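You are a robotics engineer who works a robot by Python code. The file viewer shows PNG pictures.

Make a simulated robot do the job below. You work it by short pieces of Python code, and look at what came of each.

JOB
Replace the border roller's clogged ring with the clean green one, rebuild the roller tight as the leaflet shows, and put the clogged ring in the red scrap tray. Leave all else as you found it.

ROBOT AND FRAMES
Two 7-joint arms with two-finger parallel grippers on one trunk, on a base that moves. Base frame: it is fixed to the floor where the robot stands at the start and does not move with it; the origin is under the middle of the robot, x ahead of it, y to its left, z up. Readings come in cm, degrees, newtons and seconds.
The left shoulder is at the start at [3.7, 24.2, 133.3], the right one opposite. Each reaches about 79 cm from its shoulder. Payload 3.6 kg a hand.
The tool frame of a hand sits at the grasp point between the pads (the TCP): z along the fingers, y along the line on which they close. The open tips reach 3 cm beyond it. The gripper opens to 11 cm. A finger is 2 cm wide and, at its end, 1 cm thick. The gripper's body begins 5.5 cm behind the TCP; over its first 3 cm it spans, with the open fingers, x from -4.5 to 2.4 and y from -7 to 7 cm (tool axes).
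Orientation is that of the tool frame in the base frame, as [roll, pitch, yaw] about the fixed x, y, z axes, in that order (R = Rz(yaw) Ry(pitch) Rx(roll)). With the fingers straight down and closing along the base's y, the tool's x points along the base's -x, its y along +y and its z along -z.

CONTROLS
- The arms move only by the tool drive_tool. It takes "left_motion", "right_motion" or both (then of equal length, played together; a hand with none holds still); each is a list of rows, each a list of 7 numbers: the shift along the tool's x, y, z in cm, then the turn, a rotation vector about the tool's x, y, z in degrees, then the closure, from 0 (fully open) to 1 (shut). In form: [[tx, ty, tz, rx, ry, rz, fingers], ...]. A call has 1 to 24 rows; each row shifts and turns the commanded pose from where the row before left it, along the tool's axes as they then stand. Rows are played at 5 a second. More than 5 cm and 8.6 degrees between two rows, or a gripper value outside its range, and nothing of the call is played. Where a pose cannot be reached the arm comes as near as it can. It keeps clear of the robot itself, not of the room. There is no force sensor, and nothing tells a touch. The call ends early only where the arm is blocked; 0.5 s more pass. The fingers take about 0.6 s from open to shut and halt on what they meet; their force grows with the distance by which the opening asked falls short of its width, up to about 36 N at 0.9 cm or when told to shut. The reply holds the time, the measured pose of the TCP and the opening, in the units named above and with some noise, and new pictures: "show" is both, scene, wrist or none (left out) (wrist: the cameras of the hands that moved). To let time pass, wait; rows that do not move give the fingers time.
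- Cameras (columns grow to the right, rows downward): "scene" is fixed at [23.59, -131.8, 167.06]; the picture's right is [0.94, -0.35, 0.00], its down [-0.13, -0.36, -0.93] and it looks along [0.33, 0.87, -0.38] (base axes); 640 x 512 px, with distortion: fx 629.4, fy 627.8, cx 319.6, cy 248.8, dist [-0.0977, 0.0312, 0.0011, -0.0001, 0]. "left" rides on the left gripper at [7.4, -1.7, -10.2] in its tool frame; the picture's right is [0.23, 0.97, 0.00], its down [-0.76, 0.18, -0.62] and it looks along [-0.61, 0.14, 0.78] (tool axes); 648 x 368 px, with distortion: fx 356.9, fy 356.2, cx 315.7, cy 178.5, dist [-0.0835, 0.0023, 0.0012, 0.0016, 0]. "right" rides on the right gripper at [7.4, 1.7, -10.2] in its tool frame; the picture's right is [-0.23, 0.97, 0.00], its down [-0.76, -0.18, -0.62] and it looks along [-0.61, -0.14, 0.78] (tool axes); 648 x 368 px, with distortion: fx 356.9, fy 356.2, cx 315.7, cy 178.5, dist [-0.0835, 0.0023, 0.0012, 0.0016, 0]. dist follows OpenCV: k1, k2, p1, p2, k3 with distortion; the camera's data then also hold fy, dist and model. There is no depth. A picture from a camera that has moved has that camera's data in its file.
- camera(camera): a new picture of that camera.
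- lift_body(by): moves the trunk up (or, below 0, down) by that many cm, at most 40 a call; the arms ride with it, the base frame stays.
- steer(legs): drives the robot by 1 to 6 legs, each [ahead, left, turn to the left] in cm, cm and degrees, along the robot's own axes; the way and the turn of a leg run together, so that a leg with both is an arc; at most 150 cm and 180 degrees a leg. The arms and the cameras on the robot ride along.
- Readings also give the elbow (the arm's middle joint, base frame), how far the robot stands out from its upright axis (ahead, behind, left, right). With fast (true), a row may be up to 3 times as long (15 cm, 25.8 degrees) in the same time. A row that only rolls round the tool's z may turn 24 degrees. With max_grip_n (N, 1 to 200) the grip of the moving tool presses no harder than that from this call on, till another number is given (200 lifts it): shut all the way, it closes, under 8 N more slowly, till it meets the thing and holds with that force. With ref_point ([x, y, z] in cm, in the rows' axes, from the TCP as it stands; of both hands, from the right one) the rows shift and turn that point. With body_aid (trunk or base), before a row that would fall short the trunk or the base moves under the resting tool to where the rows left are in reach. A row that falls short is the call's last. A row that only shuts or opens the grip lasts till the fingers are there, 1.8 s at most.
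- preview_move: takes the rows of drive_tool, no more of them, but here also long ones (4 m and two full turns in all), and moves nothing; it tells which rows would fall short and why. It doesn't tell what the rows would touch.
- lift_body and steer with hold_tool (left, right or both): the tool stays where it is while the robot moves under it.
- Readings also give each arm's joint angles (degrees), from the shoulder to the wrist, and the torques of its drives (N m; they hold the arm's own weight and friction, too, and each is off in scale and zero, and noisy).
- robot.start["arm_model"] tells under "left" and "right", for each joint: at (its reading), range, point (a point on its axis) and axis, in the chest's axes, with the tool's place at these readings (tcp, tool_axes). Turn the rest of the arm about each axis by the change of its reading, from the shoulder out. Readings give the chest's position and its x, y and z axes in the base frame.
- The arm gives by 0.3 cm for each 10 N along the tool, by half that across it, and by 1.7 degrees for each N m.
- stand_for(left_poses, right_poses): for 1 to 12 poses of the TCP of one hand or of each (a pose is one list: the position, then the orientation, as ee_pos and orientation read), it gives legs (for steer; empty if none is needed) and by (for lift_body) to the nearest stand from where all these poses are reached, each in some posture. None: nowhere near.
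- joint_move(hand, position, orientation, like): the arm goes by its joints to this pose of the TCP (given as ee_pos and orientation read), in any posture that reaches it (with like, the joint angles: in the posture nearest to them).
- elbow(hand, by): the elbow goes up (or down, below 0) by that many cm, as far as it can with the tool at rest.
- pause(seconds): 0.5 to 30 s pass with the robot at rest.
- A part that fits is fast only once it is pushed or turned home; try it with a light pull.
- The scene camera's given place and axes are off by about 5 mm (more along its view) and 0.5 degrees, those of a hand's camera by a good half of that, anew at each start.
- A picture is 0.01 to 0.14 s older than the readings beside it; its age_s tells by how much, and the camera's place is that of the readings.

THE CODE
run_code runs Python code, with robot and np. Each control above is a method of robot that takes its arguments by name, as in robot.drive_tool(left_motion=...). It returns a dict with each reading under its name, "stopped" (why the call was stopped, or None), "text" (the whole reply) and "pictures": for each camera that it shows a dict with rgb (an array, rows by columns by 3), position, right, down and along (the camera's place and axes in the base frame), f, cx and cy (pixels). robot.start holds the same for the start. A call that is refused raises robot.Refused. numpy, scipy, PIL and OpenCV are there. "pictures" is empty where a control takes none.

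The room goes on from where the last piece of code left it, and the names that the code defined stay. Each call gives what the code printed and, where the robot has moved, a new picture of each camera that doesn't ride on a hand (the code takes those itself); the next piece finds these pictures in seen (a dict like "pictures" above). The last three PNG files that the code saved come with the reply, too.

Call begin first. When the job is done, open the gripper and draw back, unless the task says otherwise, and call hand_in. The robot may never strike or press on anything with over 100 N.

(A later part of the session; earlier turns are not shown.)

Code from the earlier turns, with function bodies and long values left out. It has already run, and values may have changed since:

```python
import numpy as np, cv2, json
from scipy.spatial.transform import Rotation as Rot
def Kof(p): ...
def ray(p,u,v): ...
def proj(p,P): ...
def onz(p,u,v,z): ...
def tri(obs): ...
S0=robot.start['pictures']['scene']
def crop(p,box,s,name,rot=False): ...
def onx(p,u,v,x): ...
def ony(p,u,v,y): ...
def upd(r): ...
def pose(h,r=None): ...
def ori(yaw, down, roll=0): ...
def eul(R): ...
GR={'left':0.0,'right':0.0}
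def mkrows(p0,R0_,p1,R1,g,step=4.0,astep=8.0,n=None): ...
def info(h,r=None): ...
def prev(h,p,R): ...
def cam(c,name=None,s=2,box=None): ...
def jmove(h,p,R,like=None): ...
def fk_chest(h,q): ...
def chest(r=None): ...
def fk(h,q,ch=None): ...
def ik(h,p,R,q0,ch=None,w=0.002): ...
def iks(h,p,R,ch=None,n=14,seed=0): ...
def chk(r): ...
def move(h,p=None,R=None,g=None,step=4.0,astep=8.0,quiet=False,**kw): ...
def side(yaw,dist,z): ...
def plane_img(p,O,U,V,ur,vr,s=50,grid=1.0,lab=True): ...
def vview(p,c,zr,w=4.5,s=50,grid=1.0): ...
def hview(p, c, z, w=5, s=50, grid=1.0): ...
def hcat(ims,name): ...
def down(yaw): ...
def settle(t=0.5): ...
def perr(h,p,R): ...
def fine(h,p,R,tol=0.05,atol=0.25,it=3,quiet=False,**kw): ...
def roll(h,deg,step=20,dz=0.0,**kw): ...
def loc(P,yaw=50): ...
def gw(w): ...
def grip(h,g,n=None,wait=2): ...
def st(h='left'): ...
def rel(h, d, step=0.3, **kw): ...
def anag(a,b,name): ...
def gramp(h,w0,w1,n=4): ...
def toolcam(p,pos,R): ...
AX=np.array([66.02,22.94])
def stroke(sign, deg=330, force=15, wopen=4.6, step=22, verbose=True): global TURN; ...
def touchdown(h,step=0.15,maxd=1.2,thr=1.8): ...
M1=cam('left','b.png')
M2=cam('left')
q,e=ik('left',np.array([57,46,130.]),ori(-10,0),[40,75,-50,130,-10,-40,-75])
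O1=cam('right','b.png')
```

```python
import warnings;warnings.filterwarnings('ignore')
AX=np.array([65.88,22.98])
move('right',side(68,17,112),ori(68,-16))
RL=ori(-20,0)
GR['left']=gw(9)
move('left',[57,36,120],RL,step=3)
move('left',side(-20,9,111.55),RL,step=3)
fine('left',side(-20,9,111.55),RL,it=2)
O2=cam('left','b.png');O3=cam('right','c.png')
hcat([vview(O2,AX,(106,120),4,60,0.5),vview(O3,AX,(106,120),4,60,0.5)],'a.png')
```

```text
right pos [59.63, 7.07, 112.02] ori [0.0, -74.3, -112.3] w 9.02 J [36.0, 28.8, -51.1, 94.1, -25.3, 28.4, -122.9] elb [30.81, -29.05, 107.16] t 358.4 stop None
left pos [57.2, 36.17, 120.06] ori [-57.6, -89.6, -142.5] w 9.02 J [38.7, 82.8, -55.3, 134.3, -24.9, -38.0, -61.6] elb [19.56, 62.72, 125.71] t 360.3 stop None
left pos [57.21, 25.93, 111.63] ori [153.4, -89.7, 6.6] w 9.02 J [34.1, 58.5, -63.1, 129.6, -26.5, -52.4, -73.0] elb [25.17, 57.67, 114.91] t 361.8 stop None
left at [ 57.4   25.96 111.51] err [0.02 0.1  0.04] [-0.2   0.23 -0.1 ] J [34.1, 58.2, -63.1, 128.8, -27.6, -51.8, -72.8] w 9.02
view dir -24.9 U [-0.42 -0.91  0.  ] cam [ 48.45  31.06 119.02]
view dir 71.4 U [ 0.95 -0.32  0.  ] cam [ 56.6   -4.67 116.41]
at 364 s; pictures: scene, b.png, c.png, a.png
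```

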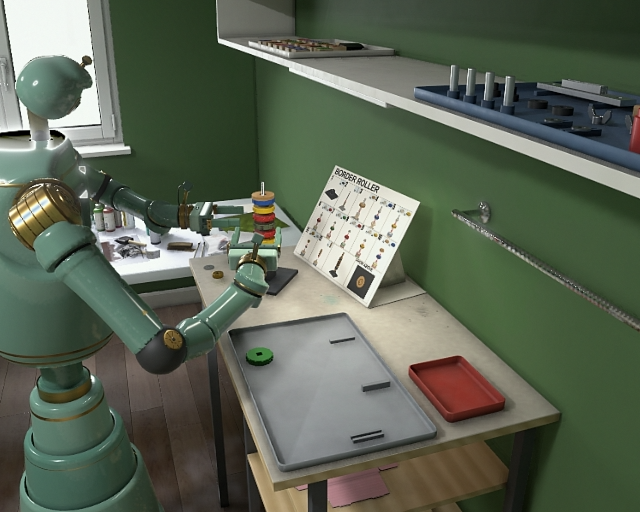

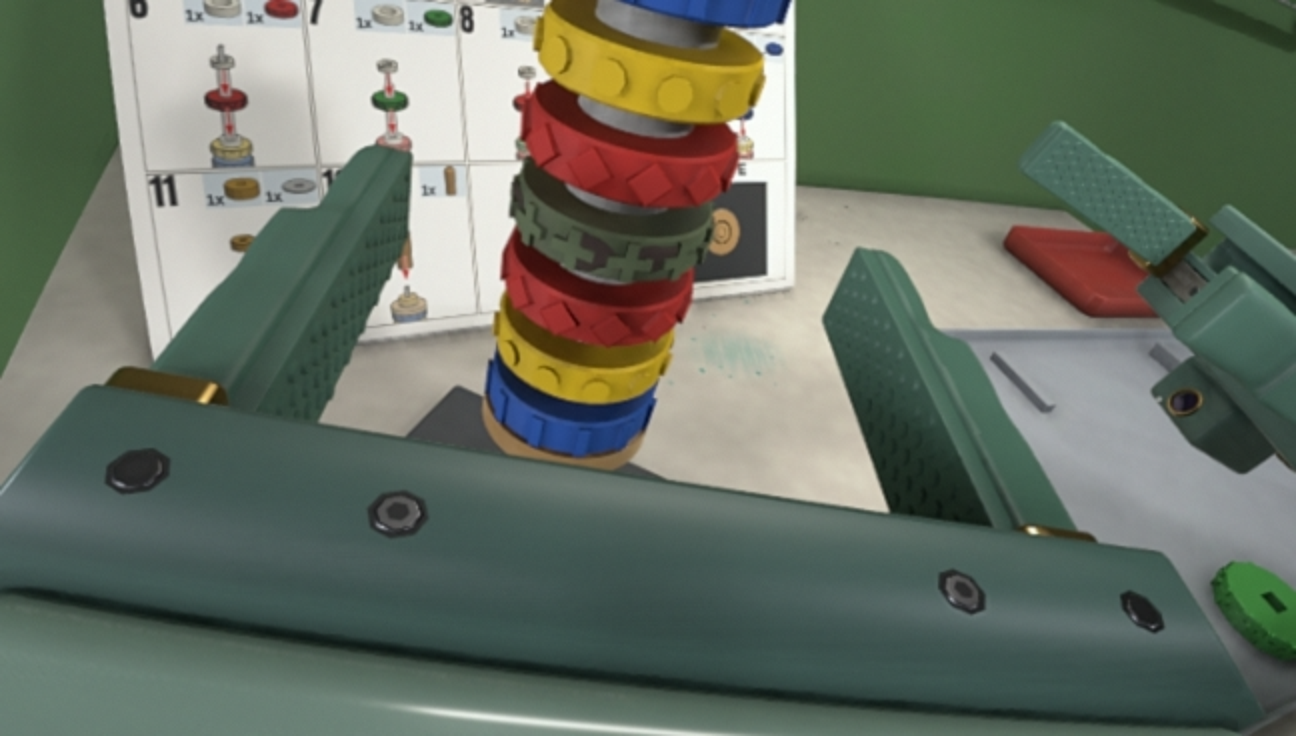

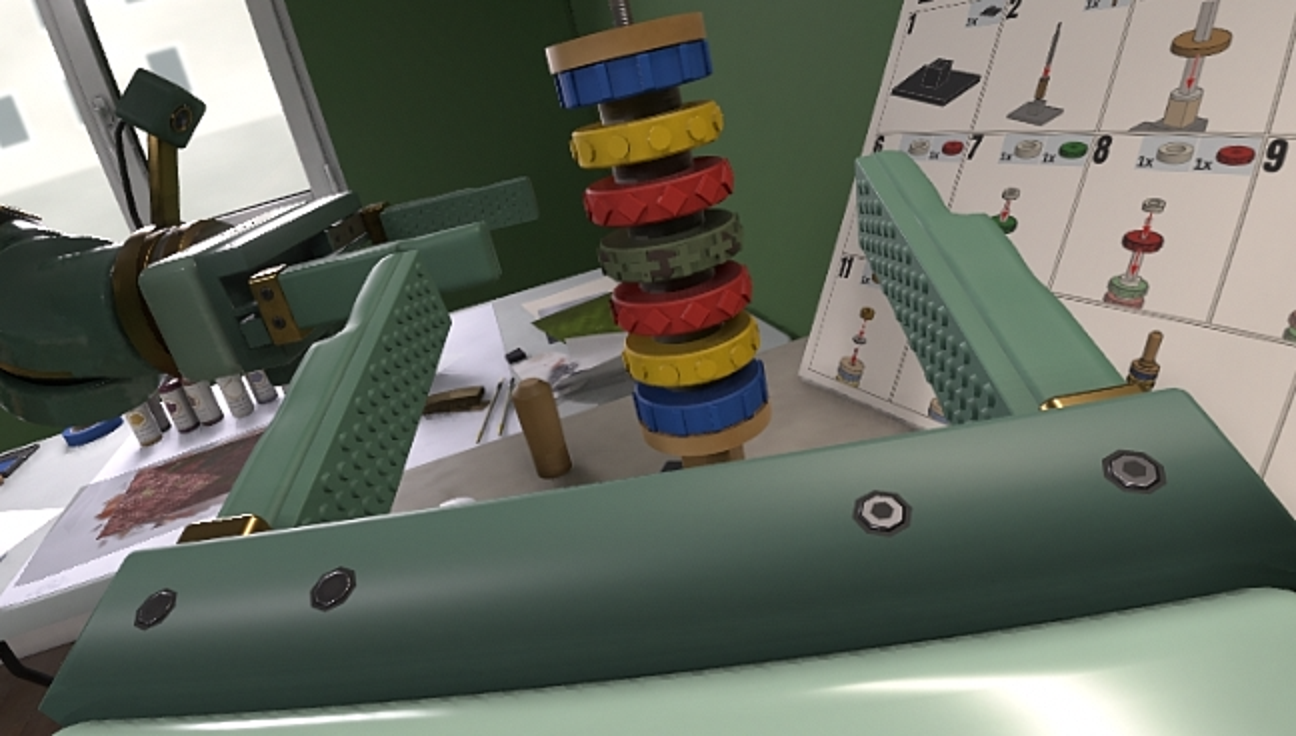

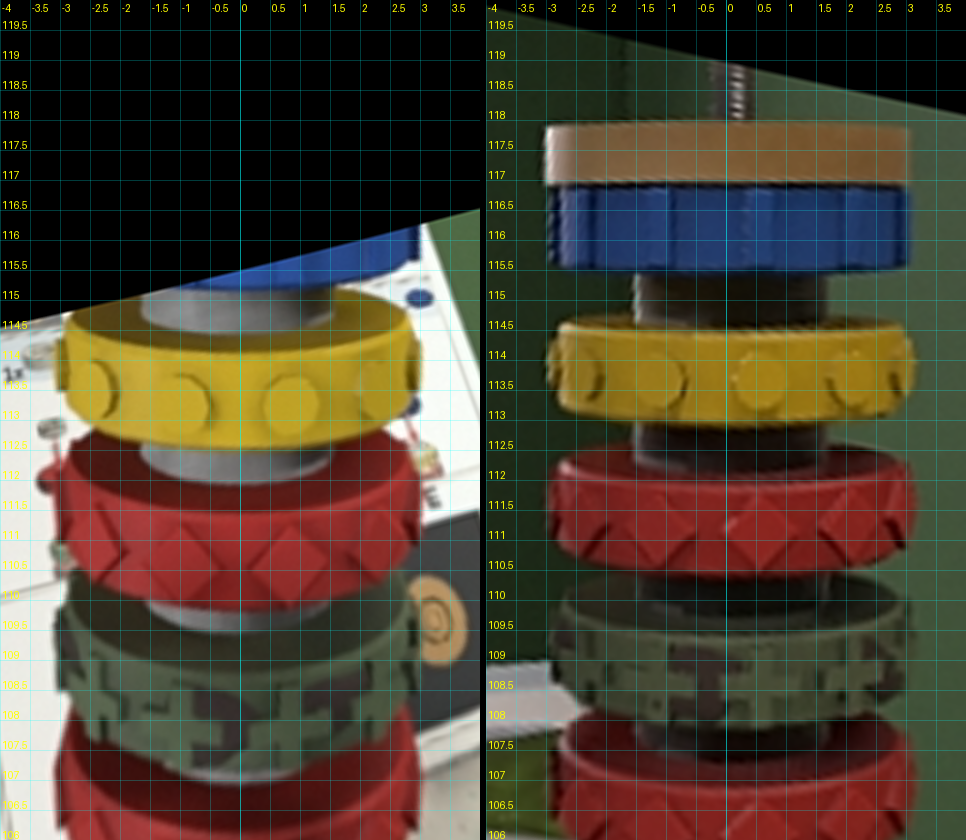

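```python
AX=np.array([65.96,23.0])
move('left',side(-20,1,111.55),RL,step=1.5)
fine('left',side(-20,1,111.55),RL,it=2)
grip('left',gw(6.8))
O4=cam('left','b.png');O5=cam('right','a.png',3,(150,0,480,240))
```

```text
left pos [65.06, 23.28, 111.56] ori [116.5, -89.8, 43.3] w 9.02 J [43.8, 47.3, -64.3, 113.8, -22.6, -45.1, -78.3] elb [30.32, 53.52, 112.91] t 366.0 stop None
left at [ 64.99  23.44 111.52] err [ 0.03 -0.1   0.03] [ 0.09 -0.18 -0.2 ] J [43.6, 47.3, -64.2, 114.1, -22.2, -45.9, -78.4] w 9.02
left pos [64.97, 23.46, 111.54] ori [68.7, -89.8, 91.3] w 6.92 J [43.5, 47.4, -64.1, 114.0, -22.8, -45.3, -78.2] elb [30.28, 53.35, 113.13] t 370.5 stop None
at 371 s; pictures: scene, b.png, a.png
```

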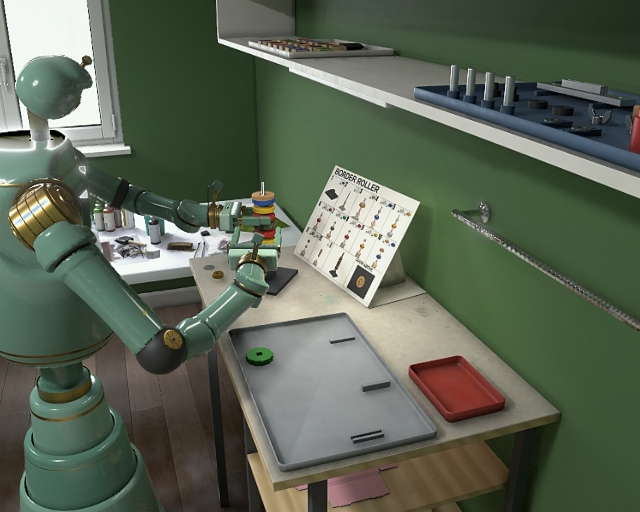

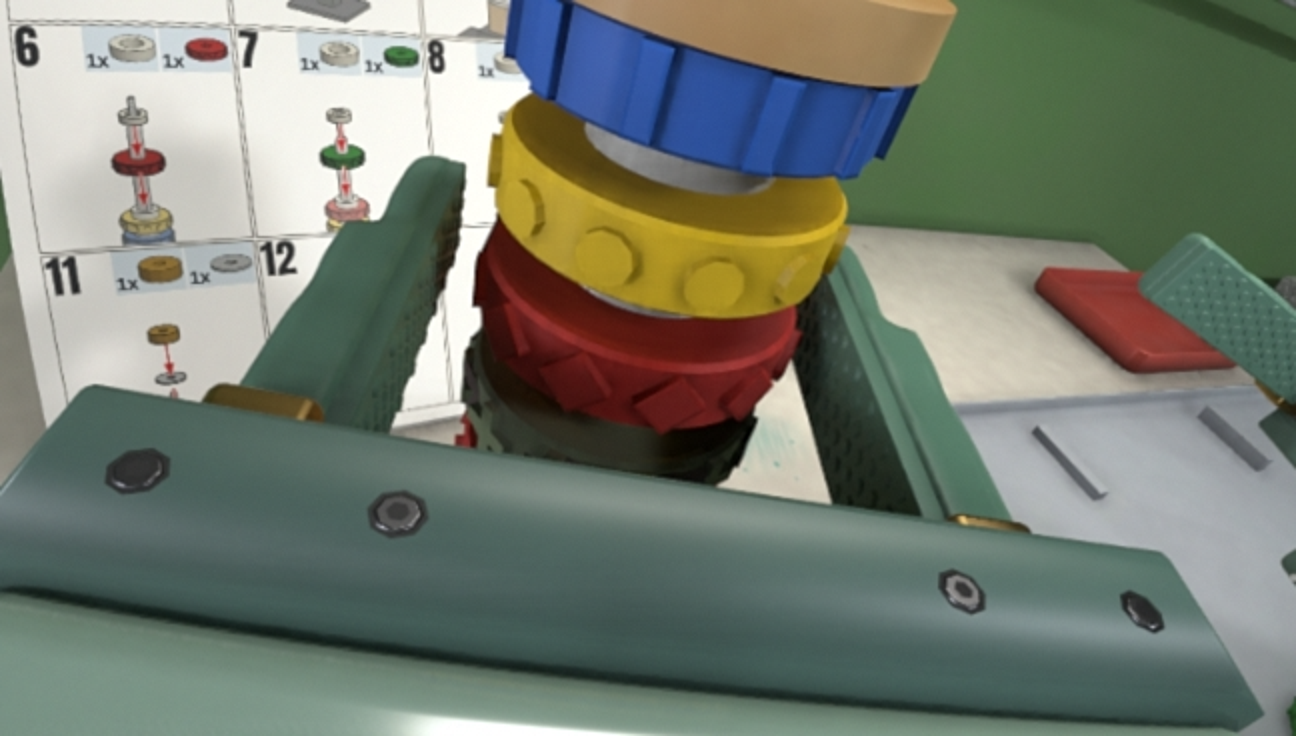

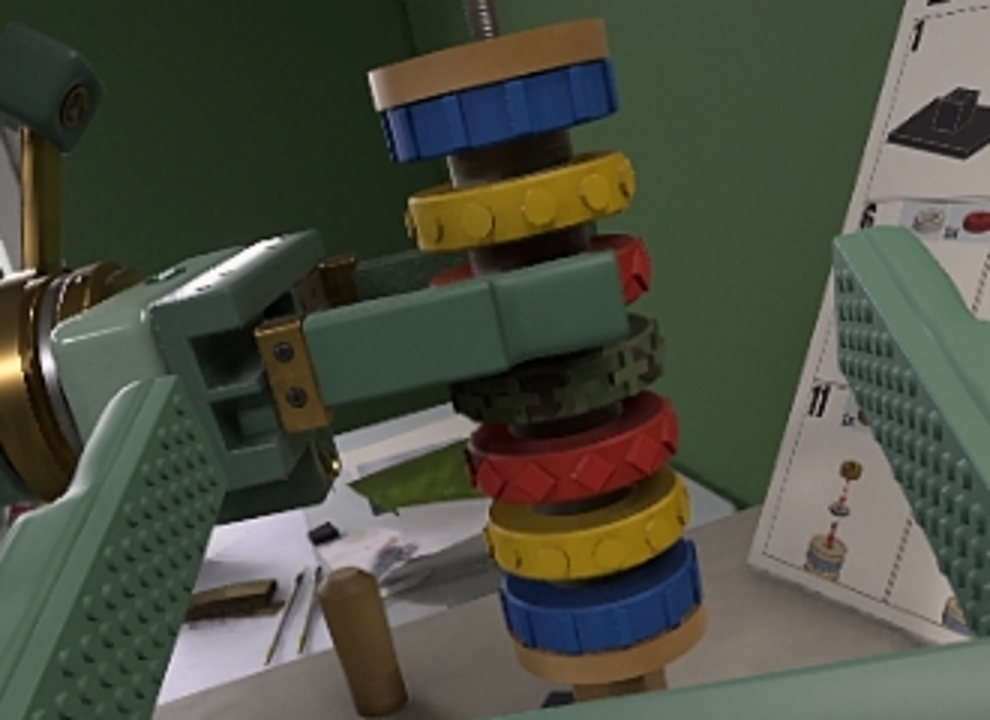

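```python
grip('left',1.0,n=30);st()
SP0=pose('left');SL0=cam('left');ims=[cam('right')]
rel('left',[0,0,0.5],0.1);st();ims.append(cam('right'))
rel('left',[0,0,1.0],0.15);st();ims.append(cam('right'))
hcat([vview(c,AX,(99,120),4,45,1) for c in ims],'a.png')
SL1=cam('left','b.png')
```

```text
left pos [64.99, 23.44, 111.53] ori [49.9, -89.8, 110.0] w 5.83 J [43.4, 47.3, -64.0, 113.9, -23.1, -45.2, -78.1] elb [30.28, 53.35, 113.13] t 371.5 stop None
[64.99, 23.44, 111.53] [49.9, -89.8, 110.0] 5.83 J7 -78.1 T [10.84, 3.54, 6.49, 1.66, -0.42, -0.14, 0.06]
[64.96, 23.46, 112.06] [82.8, -89.8, 77.1] 5.83 J7 -78.8 T [12.54, 3.43, 7.81, 2.59, -0.82, -0.22, 0.05]
[65.07, 23.46, 112.93] [89.9, -89.8, 70.1] 5.83 J7 -79.9 T [13.4, 3.49, 7.75, 2.66, -0.76, -0.29, 0.0]
view dir 71.3 U [ 0.95 -0.32  0.  ] cam [ 56.6   -4.69 116.41]
view dir 71.3 U [ 0.95 -0.32  0.  ] cam [ 56.62  -4.67 116.41]
view dir 71.4 U [ 0.95 -0.32  0.  ] cam [ 56.63  -4.67 116.41]
at 374 s; pictures: scene, a.png, b.png
```

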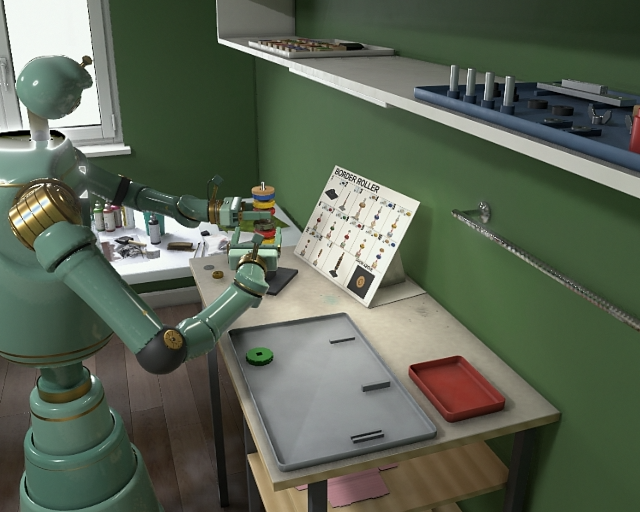

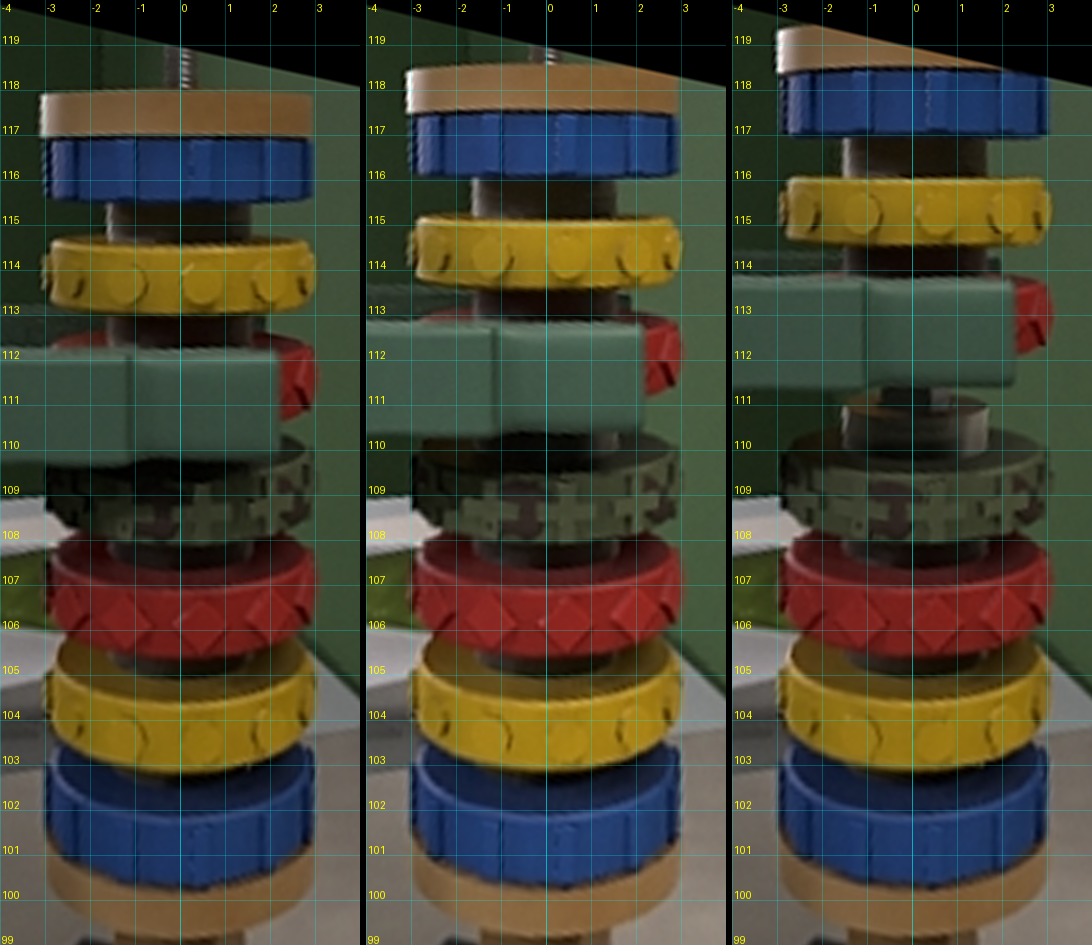

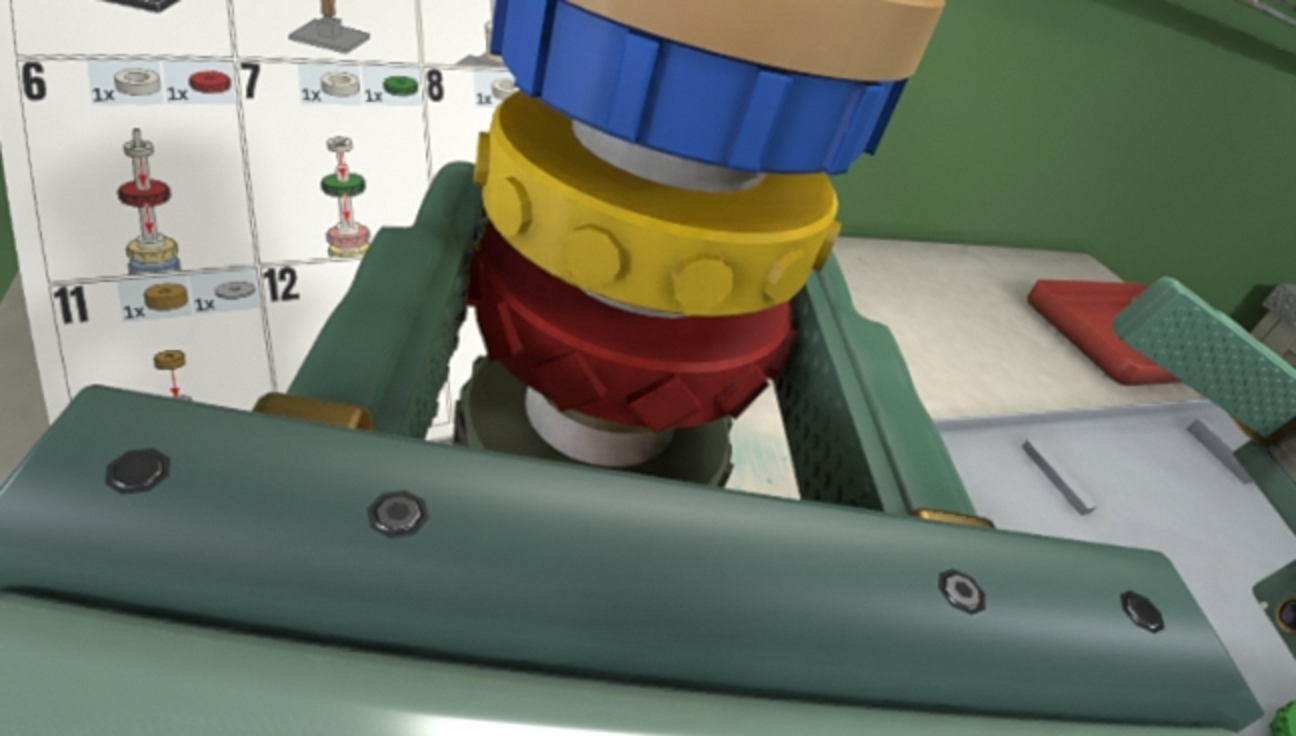

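```python
move('right',side(68,15,116.5),ori(68,-19),step=1.5,astep=3)
ims=[];SPATH=[]
for d in (2.0,2.0,2.0):
    rel('left',[0,0,d],0.2);st();ims.append(cam('right'));SPATH.append(pose('left'))
hcat([vview(c,AX,(105,125),4,50,1) for c in ims],'a.png')
SL2=cam('left','b.png')
```

```text
right pos [60.22, 9.04, 116.61] ori [0.7, -71.3, -112.9] w 9.02 J [39.8, 25.9, -50.9, 95.8, -24.7, 24.2, -119.2] elb [32.71, -27.92, 107.73] t 375.6 stop None
[64.98, 23.36, 115.0] [90.8, -89.7, 69.3] 5.83 J7 -82.2 T [13.43, 2.57, 7.88, 1.99, -0.88, -0.1, 0.03]
[65.02, 23.3, 116.77] [87.8, -89.8, 72.1] 5.83 J7 -84.1 T [12.93, 2.38, 7.9, 2.01, -0.94, -0.15, 0.07]
[64.95, 23.43, 118.89] [94.4, -89.8, 65.5] 5.83 J7 -85.9 T [13.7, 3.07, 7.95, 1.84, -0.83, -0.06, 0.01]
view dir 71.0 U [ 0.95 -0.33  0.  ] cam [ 57.12  -2.65 120.23]
view dir 71.0 U [ 0.95 -0.33  0.  ] cam [ 57.12  -2.65 120.23]
view dir 71.0 U [ 0.95 -0.33  0.  ] cam [ 57.12  -2.65 120.23]
at 383 s; pictures: scene, a.png, b.png
```

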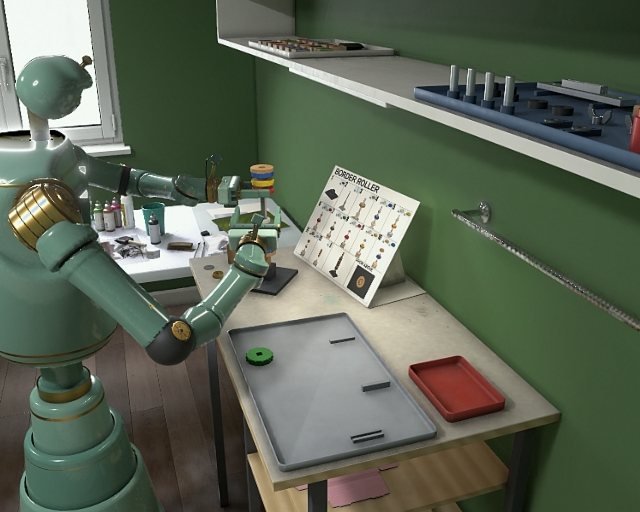

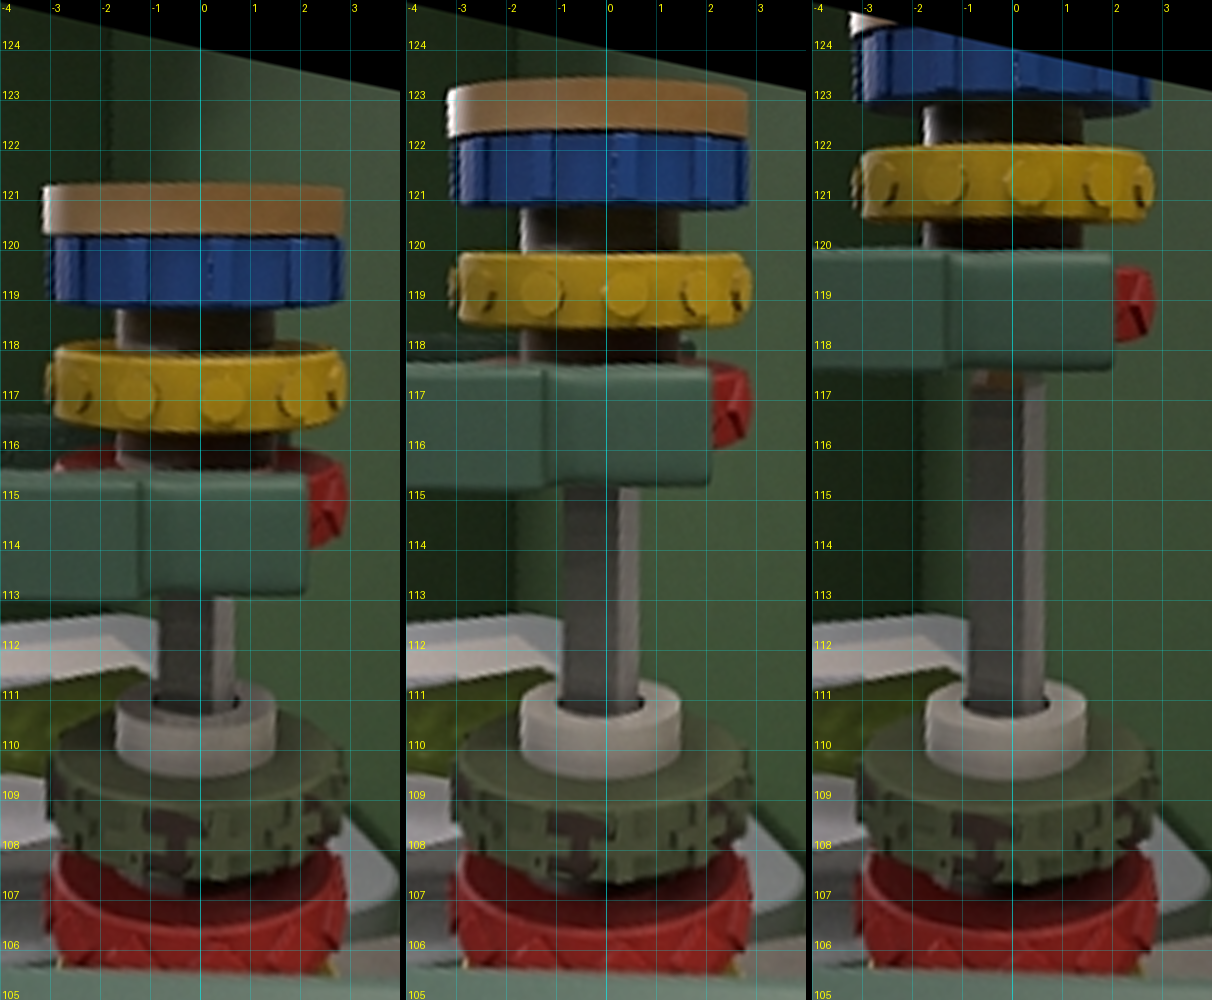

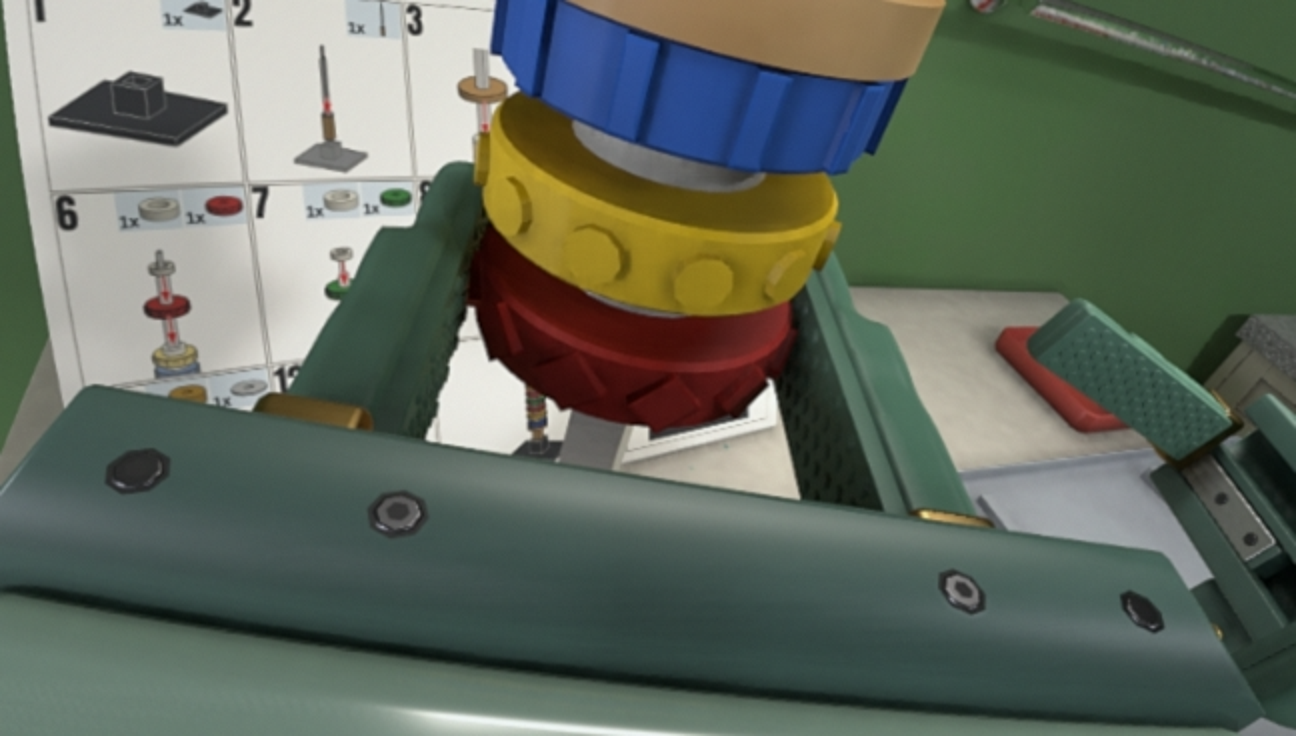

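```python
rel('left',[0,0,2.0],0.2);st();SREF1=(pose('left'),cam('left'),cam('right'))
rel('left',[0,0,1.6],0.2);st();SREF2=(pose('left'),cam('left','b.png'),cam('right'))
rel('left',[0,0,1.3],0.2);st();SREF3=(pose('left'),cam('left'),cam('right'))
hcat([vview(c[2],AX,(114,125),4,55,1) for c in (SREF1,SREF2,SREF3)],'a.png')
```

```text
[64.93, 23.58, 121.02] [84.7, -89.8, 75.2] 5.83 J7 -87.5 T [13.24, 2.99, 8.1, 1.59, -0.85, -0.04, 0.02]
[64.99, 23.41, 122.47] [88.9, -89.8, 70.9] 5.83 J7 -88.9 T [13.15, 3.02, 8.23, 1.45, -0.92, 0.08, 0.06]
[64.96, 23.41, 123.93] [84.8, -89.7, 75.2] 5.83 J7 -89.9 T [13.57, 2.81, 8.28, 1.28, -0.94, 0.1, 0.07]
view dir 71.0 U [ 0.95 -0.33  0.  ] cam [ 57.12  -2.64 120.23]
view dir 71.0 U [ 0.95 -0.33  0.  ] cam [ 57.13  -2.65 120.22]
view dir 71.0 U [ 0.95 -0.33  0.  ] cam [ 57.12  -2.64 120.23]
at 389 s; pictures: scene, b.png, a.png
```

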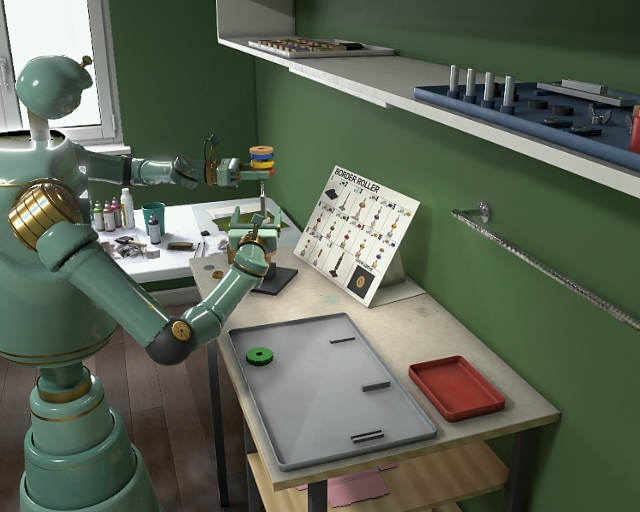

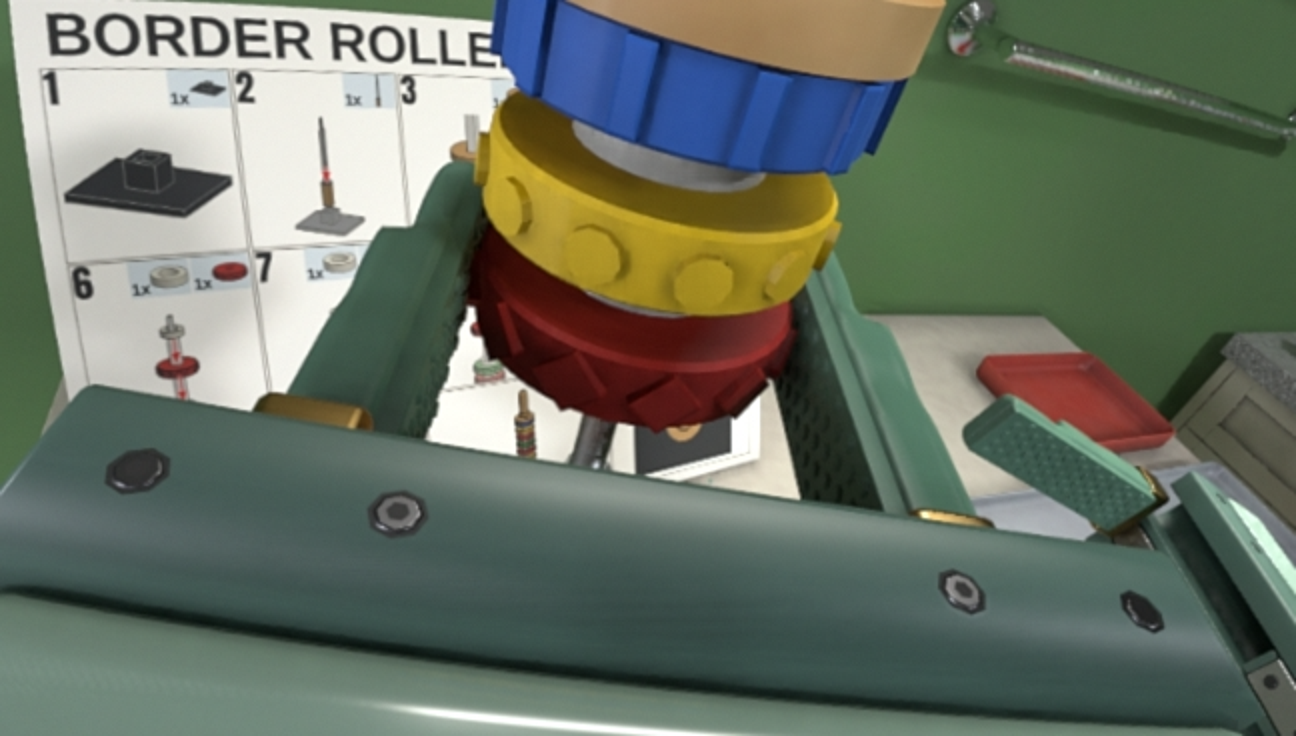

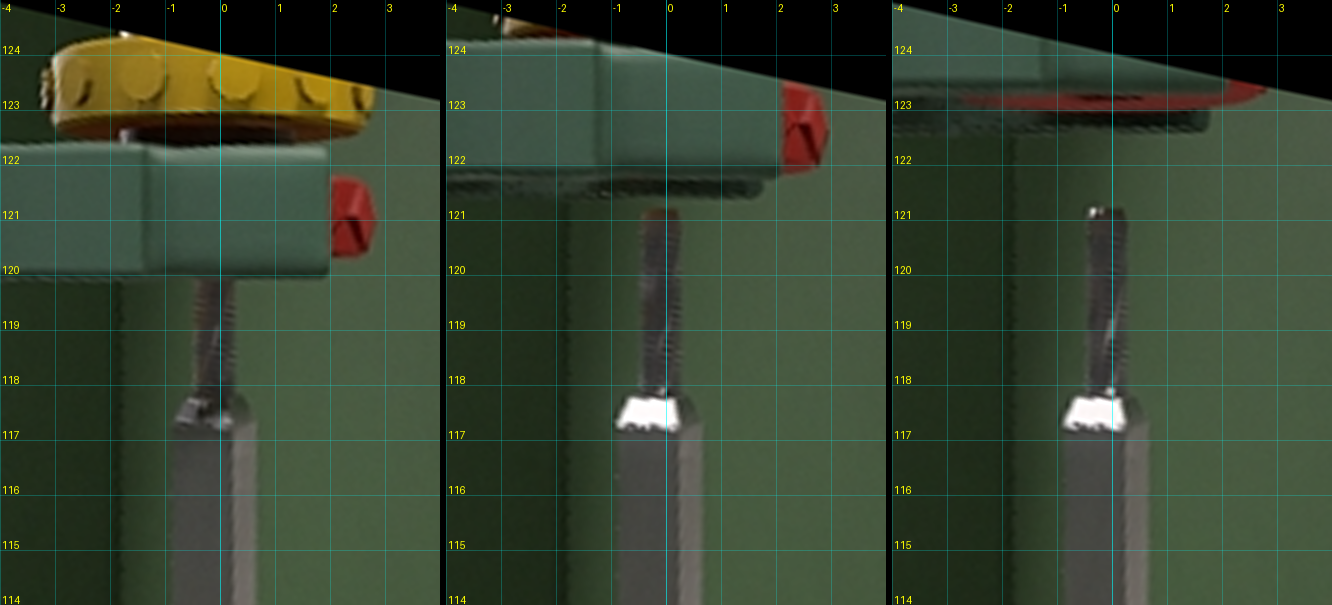

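```python
def smooth(h,d,n=24,rot=None,**kw):
    # eased shift d (base axes) and optional turn rot (rotvec deg, base axes)
    p,R=pose(h);d=np.array(d,float);s=(1-np.cos(np.linspace(0,np.pi,n+1)))/2
    rv=np.zeros(3) if rot is None else R.T@np.array(rot,float)
    rows=[];Rk=R.copy()
    for k in np.diff(s):
        rows.append([*map(float,Rk.T@(d*k)),*map(float,rv*k),GR[h]]);Rk=Rk@Rot.from_rotvec(np.radians(rv*k)).as_matrix()
    r=upd(robot.drive_tool(**{h+'_motion':rows},**kw));chk(r)
    if r['stopped']:print('STOP',r['stopped'])
    return r
PARK=np.array([-2.5,17.5,0])
prev('left',pose('left')[0]+PARK,RL)
smooth('left',PARK);info('left')
SL3=cam('left','a.png')
```

```text
every row is in reach
left pos [62.56, 41.08, 123.76] ori [92.7, -89.7, 67.1] w 5.83 J [44.9, 82.1, -50.0, 121.6, -16.8, -21.0, -71.3] elb [20.19, 62.39, 126.49] t 394.5 stop None
at 395 s; pictures: scene, a.png
```

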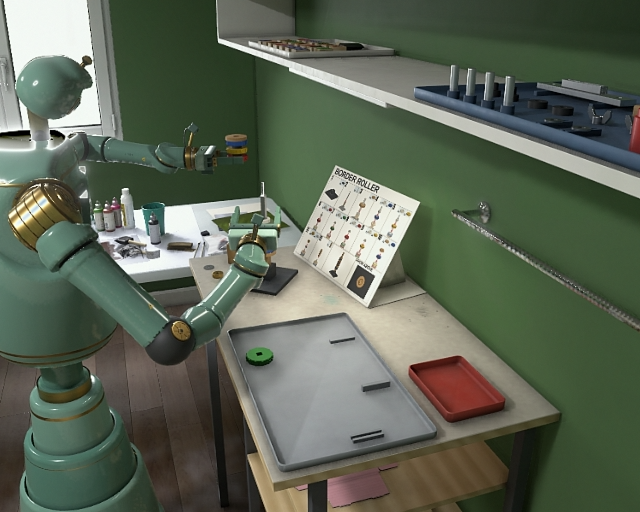

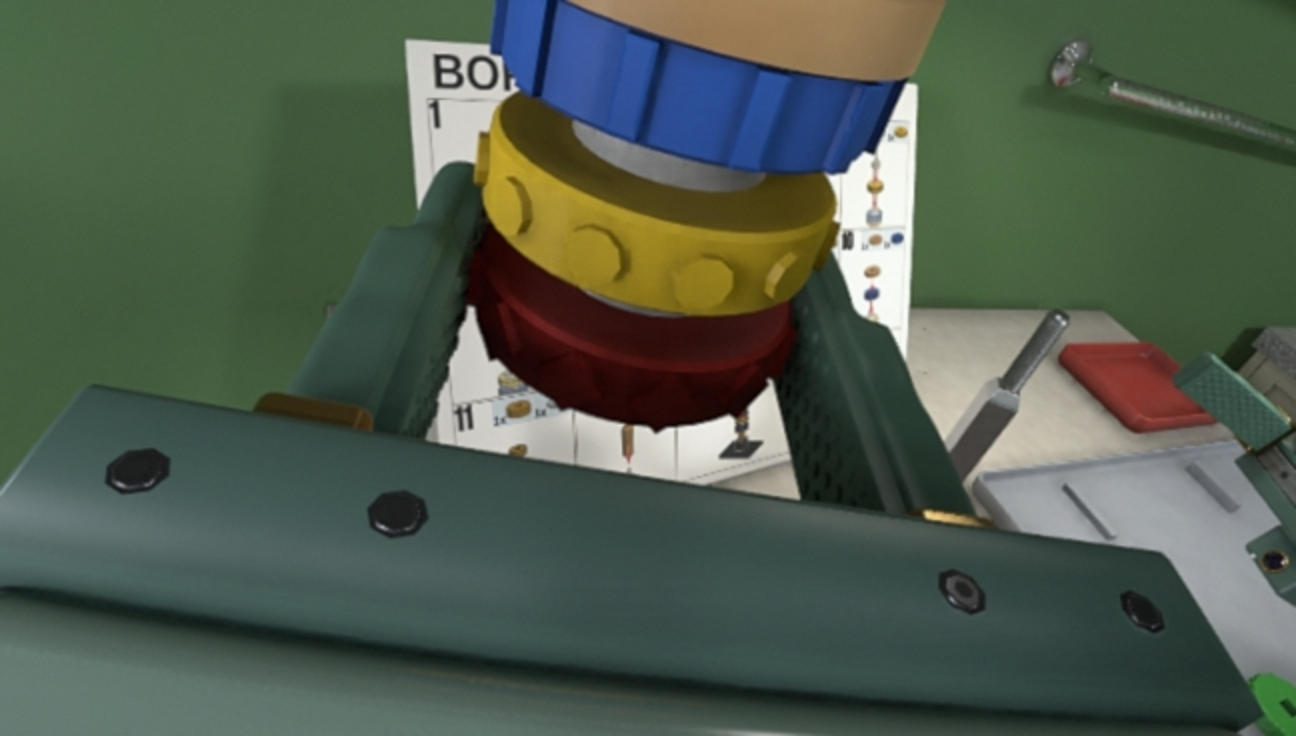

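```python
TH=35
def tiltpose(c,zbot,yaw,th=TH,clear=0.15,back=0.3):
    # TCP so that the finger's lower tip corner is 'clear' above zbot and 'back' beyond the part's centre
    t=np.radians(th);h=3*np.cos(t)-np.sin(t);v=-3*np.sin(t)-np.cos(t);y=np.radians(yaw)
    d=h-back
    return np.array([c[0]-d*np.cos(y),c[1]-d*np.sin(y),zbot+clear-v]),ori(yaw,th)
q=np.array([53,15,-79,87,20,-33,-127.])
for c,z,yaw in [(AX,108.6,50),(AX,123,50),((62,-5),115,30),((64,-28),100,-3),((64,-28),92.2,-3),((53,-16.3),100,-3),((53,-16.3),92.2,-3),((53,-16.3),92.2,87)]:
    P,R=tiltpose(c,z,yaw);q,e=ik('right',P,R,q);print(np.round(P,1),yaw,np.round(q),round(e,2),fk('right',q)[2][3])
for n,(u,v) in dict(r1=(330,343),r1b=(355,339),r2=(362,390),r2b=(390,385),r3=(352,440)).items(): print(n,onz(S0,u,v,92.5))
```

```text
[ 64.9  21.8 111.3] 50 [  85.    7.  -94.   83.   58.  -44. -123.] 0.0 [ 45.16 -17.19 125.42]
[ 64.9  21.8 125.7] 50 [  97.    7.  -82.   83.   79.  -59. -129.] 0.0 [ 45.45 -17.1  132.06]
[ 60.6  -5.8 117.7] 30 [  79.   53.  -76.  125.   63.  -65. -112.] 0.0 [ 34.47 -39.42 125.59]
[ 62.4 -27.9 102.7] -3 [ 47.  68. -66. 112.  29. -55. -93.] 0.0 [ 24.5  -44.03 120.7 ]
[ 62.4 -27.9  94.9] -3 [ 39.  62. -66. 102.  14. -47. -88.] 0.0 [ 24.88 -42.29 116.89]
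[ 51.4 -16.2 102.7] -3 [ 27.  58. -56. 138.  24. -91. -77.] 0.01 [ 22.8  -41.22 113.67]
[ 51.4 -16.2  94.9] -3 [ 18.  54. -58. 126.   7. -79. -78.] 0.0 [ 20.8  -39.63 110.65]
[ 52.9 -17.9  94.9] 87 [  38.   58.  -56.   85.  -76.   70. -110.] 0.0 [ 25.99 -41.12 115.62]
r1 [ 69.88 -15.86  92.5 ]
r1b [ 75.95 -16.24  92.5 ]
r2 [ 69.15 -35.33  92.5 ]
r2b [ 75.23 -35.79  92.5 ]
r3 [ 61.12 -48.85  92.5 ]
at 395 s; pictures: none, as the robot has not moved
```

```python
AX=np.array([65.92,23.02])
PC,RC=tiltpose(AX,108.6,50)
hd=np.array([np.cos(np.radians(50)),np.sin(np.radians(50)),0])
GR['right']=gw(9)
move('right',PC-hd*9+[0,0,2],RC,step=2,astep=4)
fine('right',PC-hd*6,RC,it=1,step=2)
Q1=cam('right','b.png')
hcat([hview(Q1,AX,110.0,4,70,0.5),vview(Q1,AX,(106,116),4,56,0.5)],'a.png')
```

```text
right pos [59.13, 15.08, 113.27] ori [179.9, -55.5, 50.1] w 9.02 J [105.2, 18.1, -114.1, 107.8, 43.4, -39.2, -90.8] elb [44.07, -23.43, 135.0] t 398.0 stop None
right at [ 61.05  17.13 111.4 ] err [-0.    0.08 -0.11] [-0.03 -0.2   0.05] J [103.0, 13.1, -115.1, 99.7, 43.8, -35.5, -92.9] w 9.02
view dir 58.6 U [ 0.85 -0.52  0.  ] cam [ 59.73  12.89 123.23]
at 400 s; pictures: scene, b.png, a.png
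```

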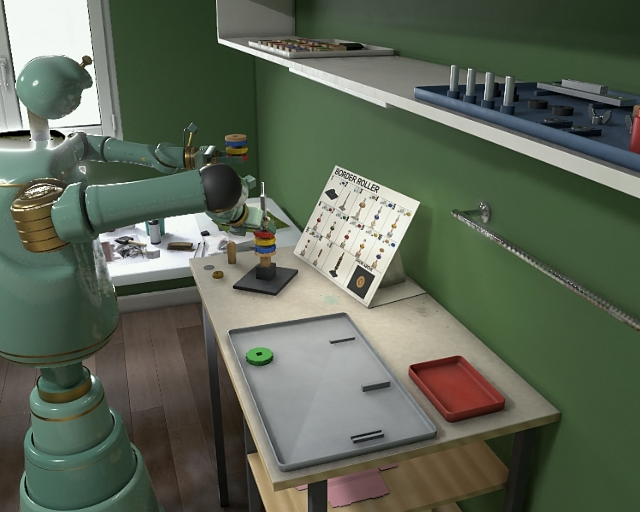

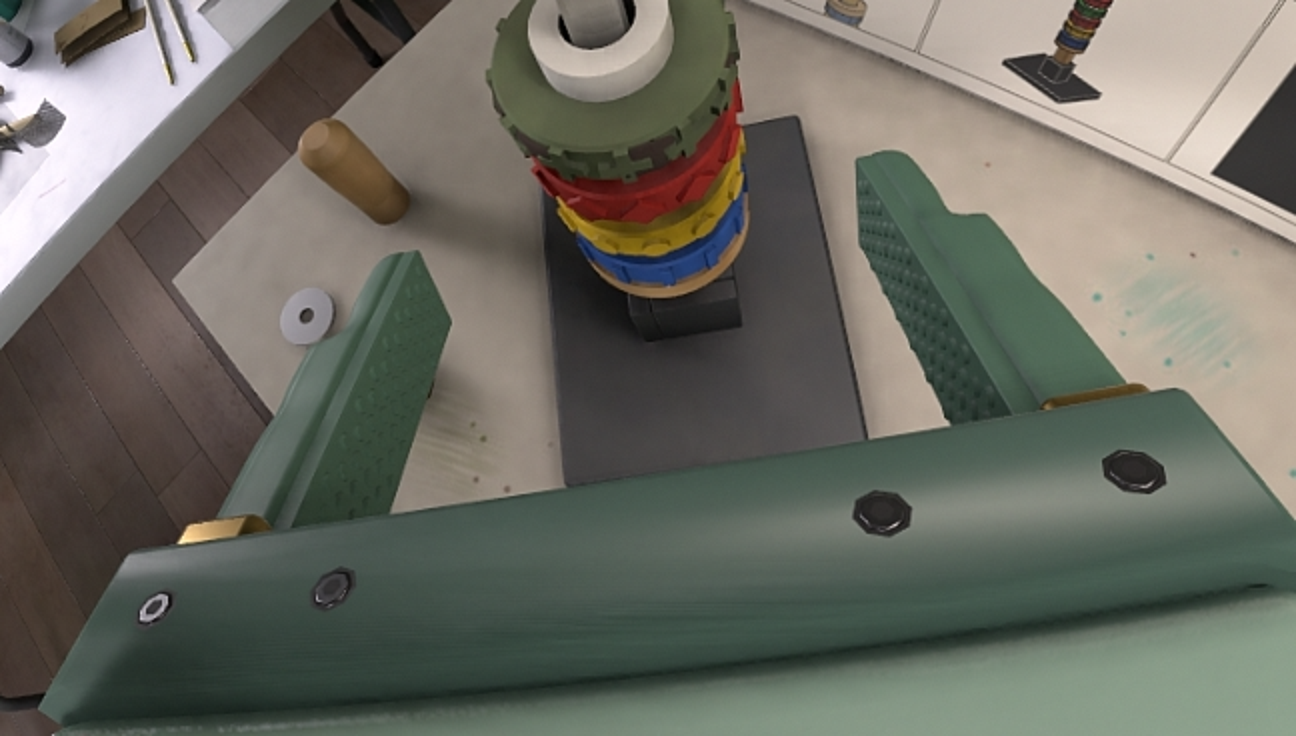

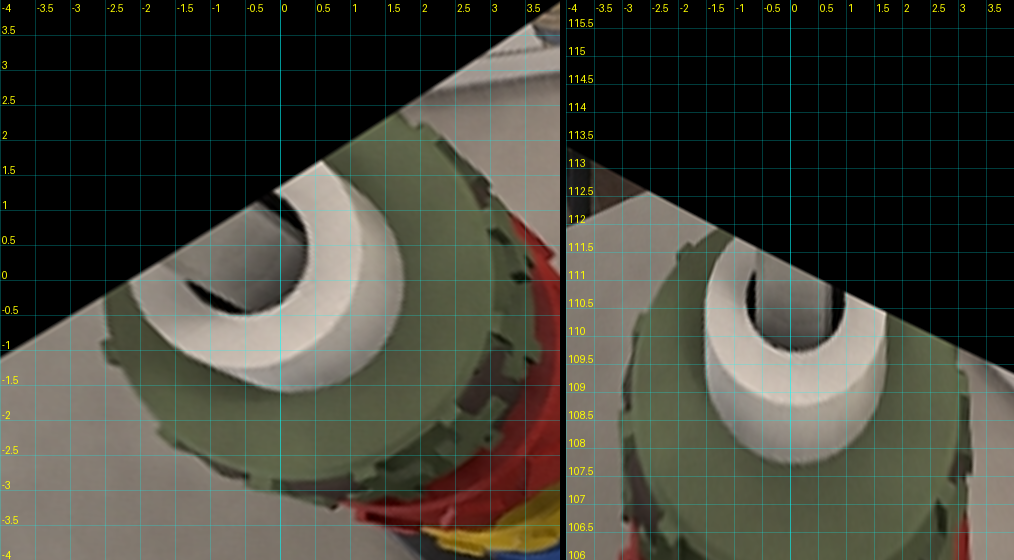

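```python
AXc=np.array([65.95,22.92])
PC,RC=tiltpose(AXc,108.6,50)
move('right',PC,RC,step=1.2)
fine('right',PC,RC,it=1)
grip('right',gw(6.8))
Q2=cam('right','a.png')
grip('right',1.0,n=25);st('right')
Q3=cam('right');CP0=pose('right')
rel('right',[0,0,1.2],0.15);st('right')
Q4=cam('right','b.png')
```

```text
right pos [64.9, 21.73, 111.44] ori [179.7, -55.1, 50.4] w 9.02 J [104.2, 2.1, -118.7, 83.3, 50.5, -26.7, -99.1] elb [45.08, -14.67, 134.39] t 402.2 stop None
right at [ 64.83  21.69 111.24] err [0.1  0.02 0.05] [ 0.15  0.18 -0.07] J [103.9, 2.2, -118.6, 83.3, 50.1, -26.8, -99.1] w 9.02
right pos [64.82, 21.69, 111.24] ori [179.6, -54.9, 50.4] w 6.78 J [103.9, 2.1, -118.6, 83.3, 50.2, -26.7, -99.1] elb [45.28, -14.78, 134.35] t 404.4 stop None
right pos [64.86, 21.7, 111.23] ori [179.9, -54.9, 50.3] w 5.8 J [104.0, 2.1, -118.7, 83.2, 50.3, -26.4, -99.2] elb [45.07, -14.74, 134.32] t 405.9 stop None
[64.86, 21.7, 111.23] [179.9, -54.9, 50.3] 5.8 J7 -99.2 T [16.03, 1.15, 6.44, -2.72, -0.31, -0.01, 0.09]
[64.95, 21.6, 112.55] [179.8, -54.9, 50.3] 5.8 J7 -99.5 T [15.94, 1.86, 6.28, -3.2, -0.27, 0.04, 0.06]
at 408 s; pictures: scene, a.png, b.png
```

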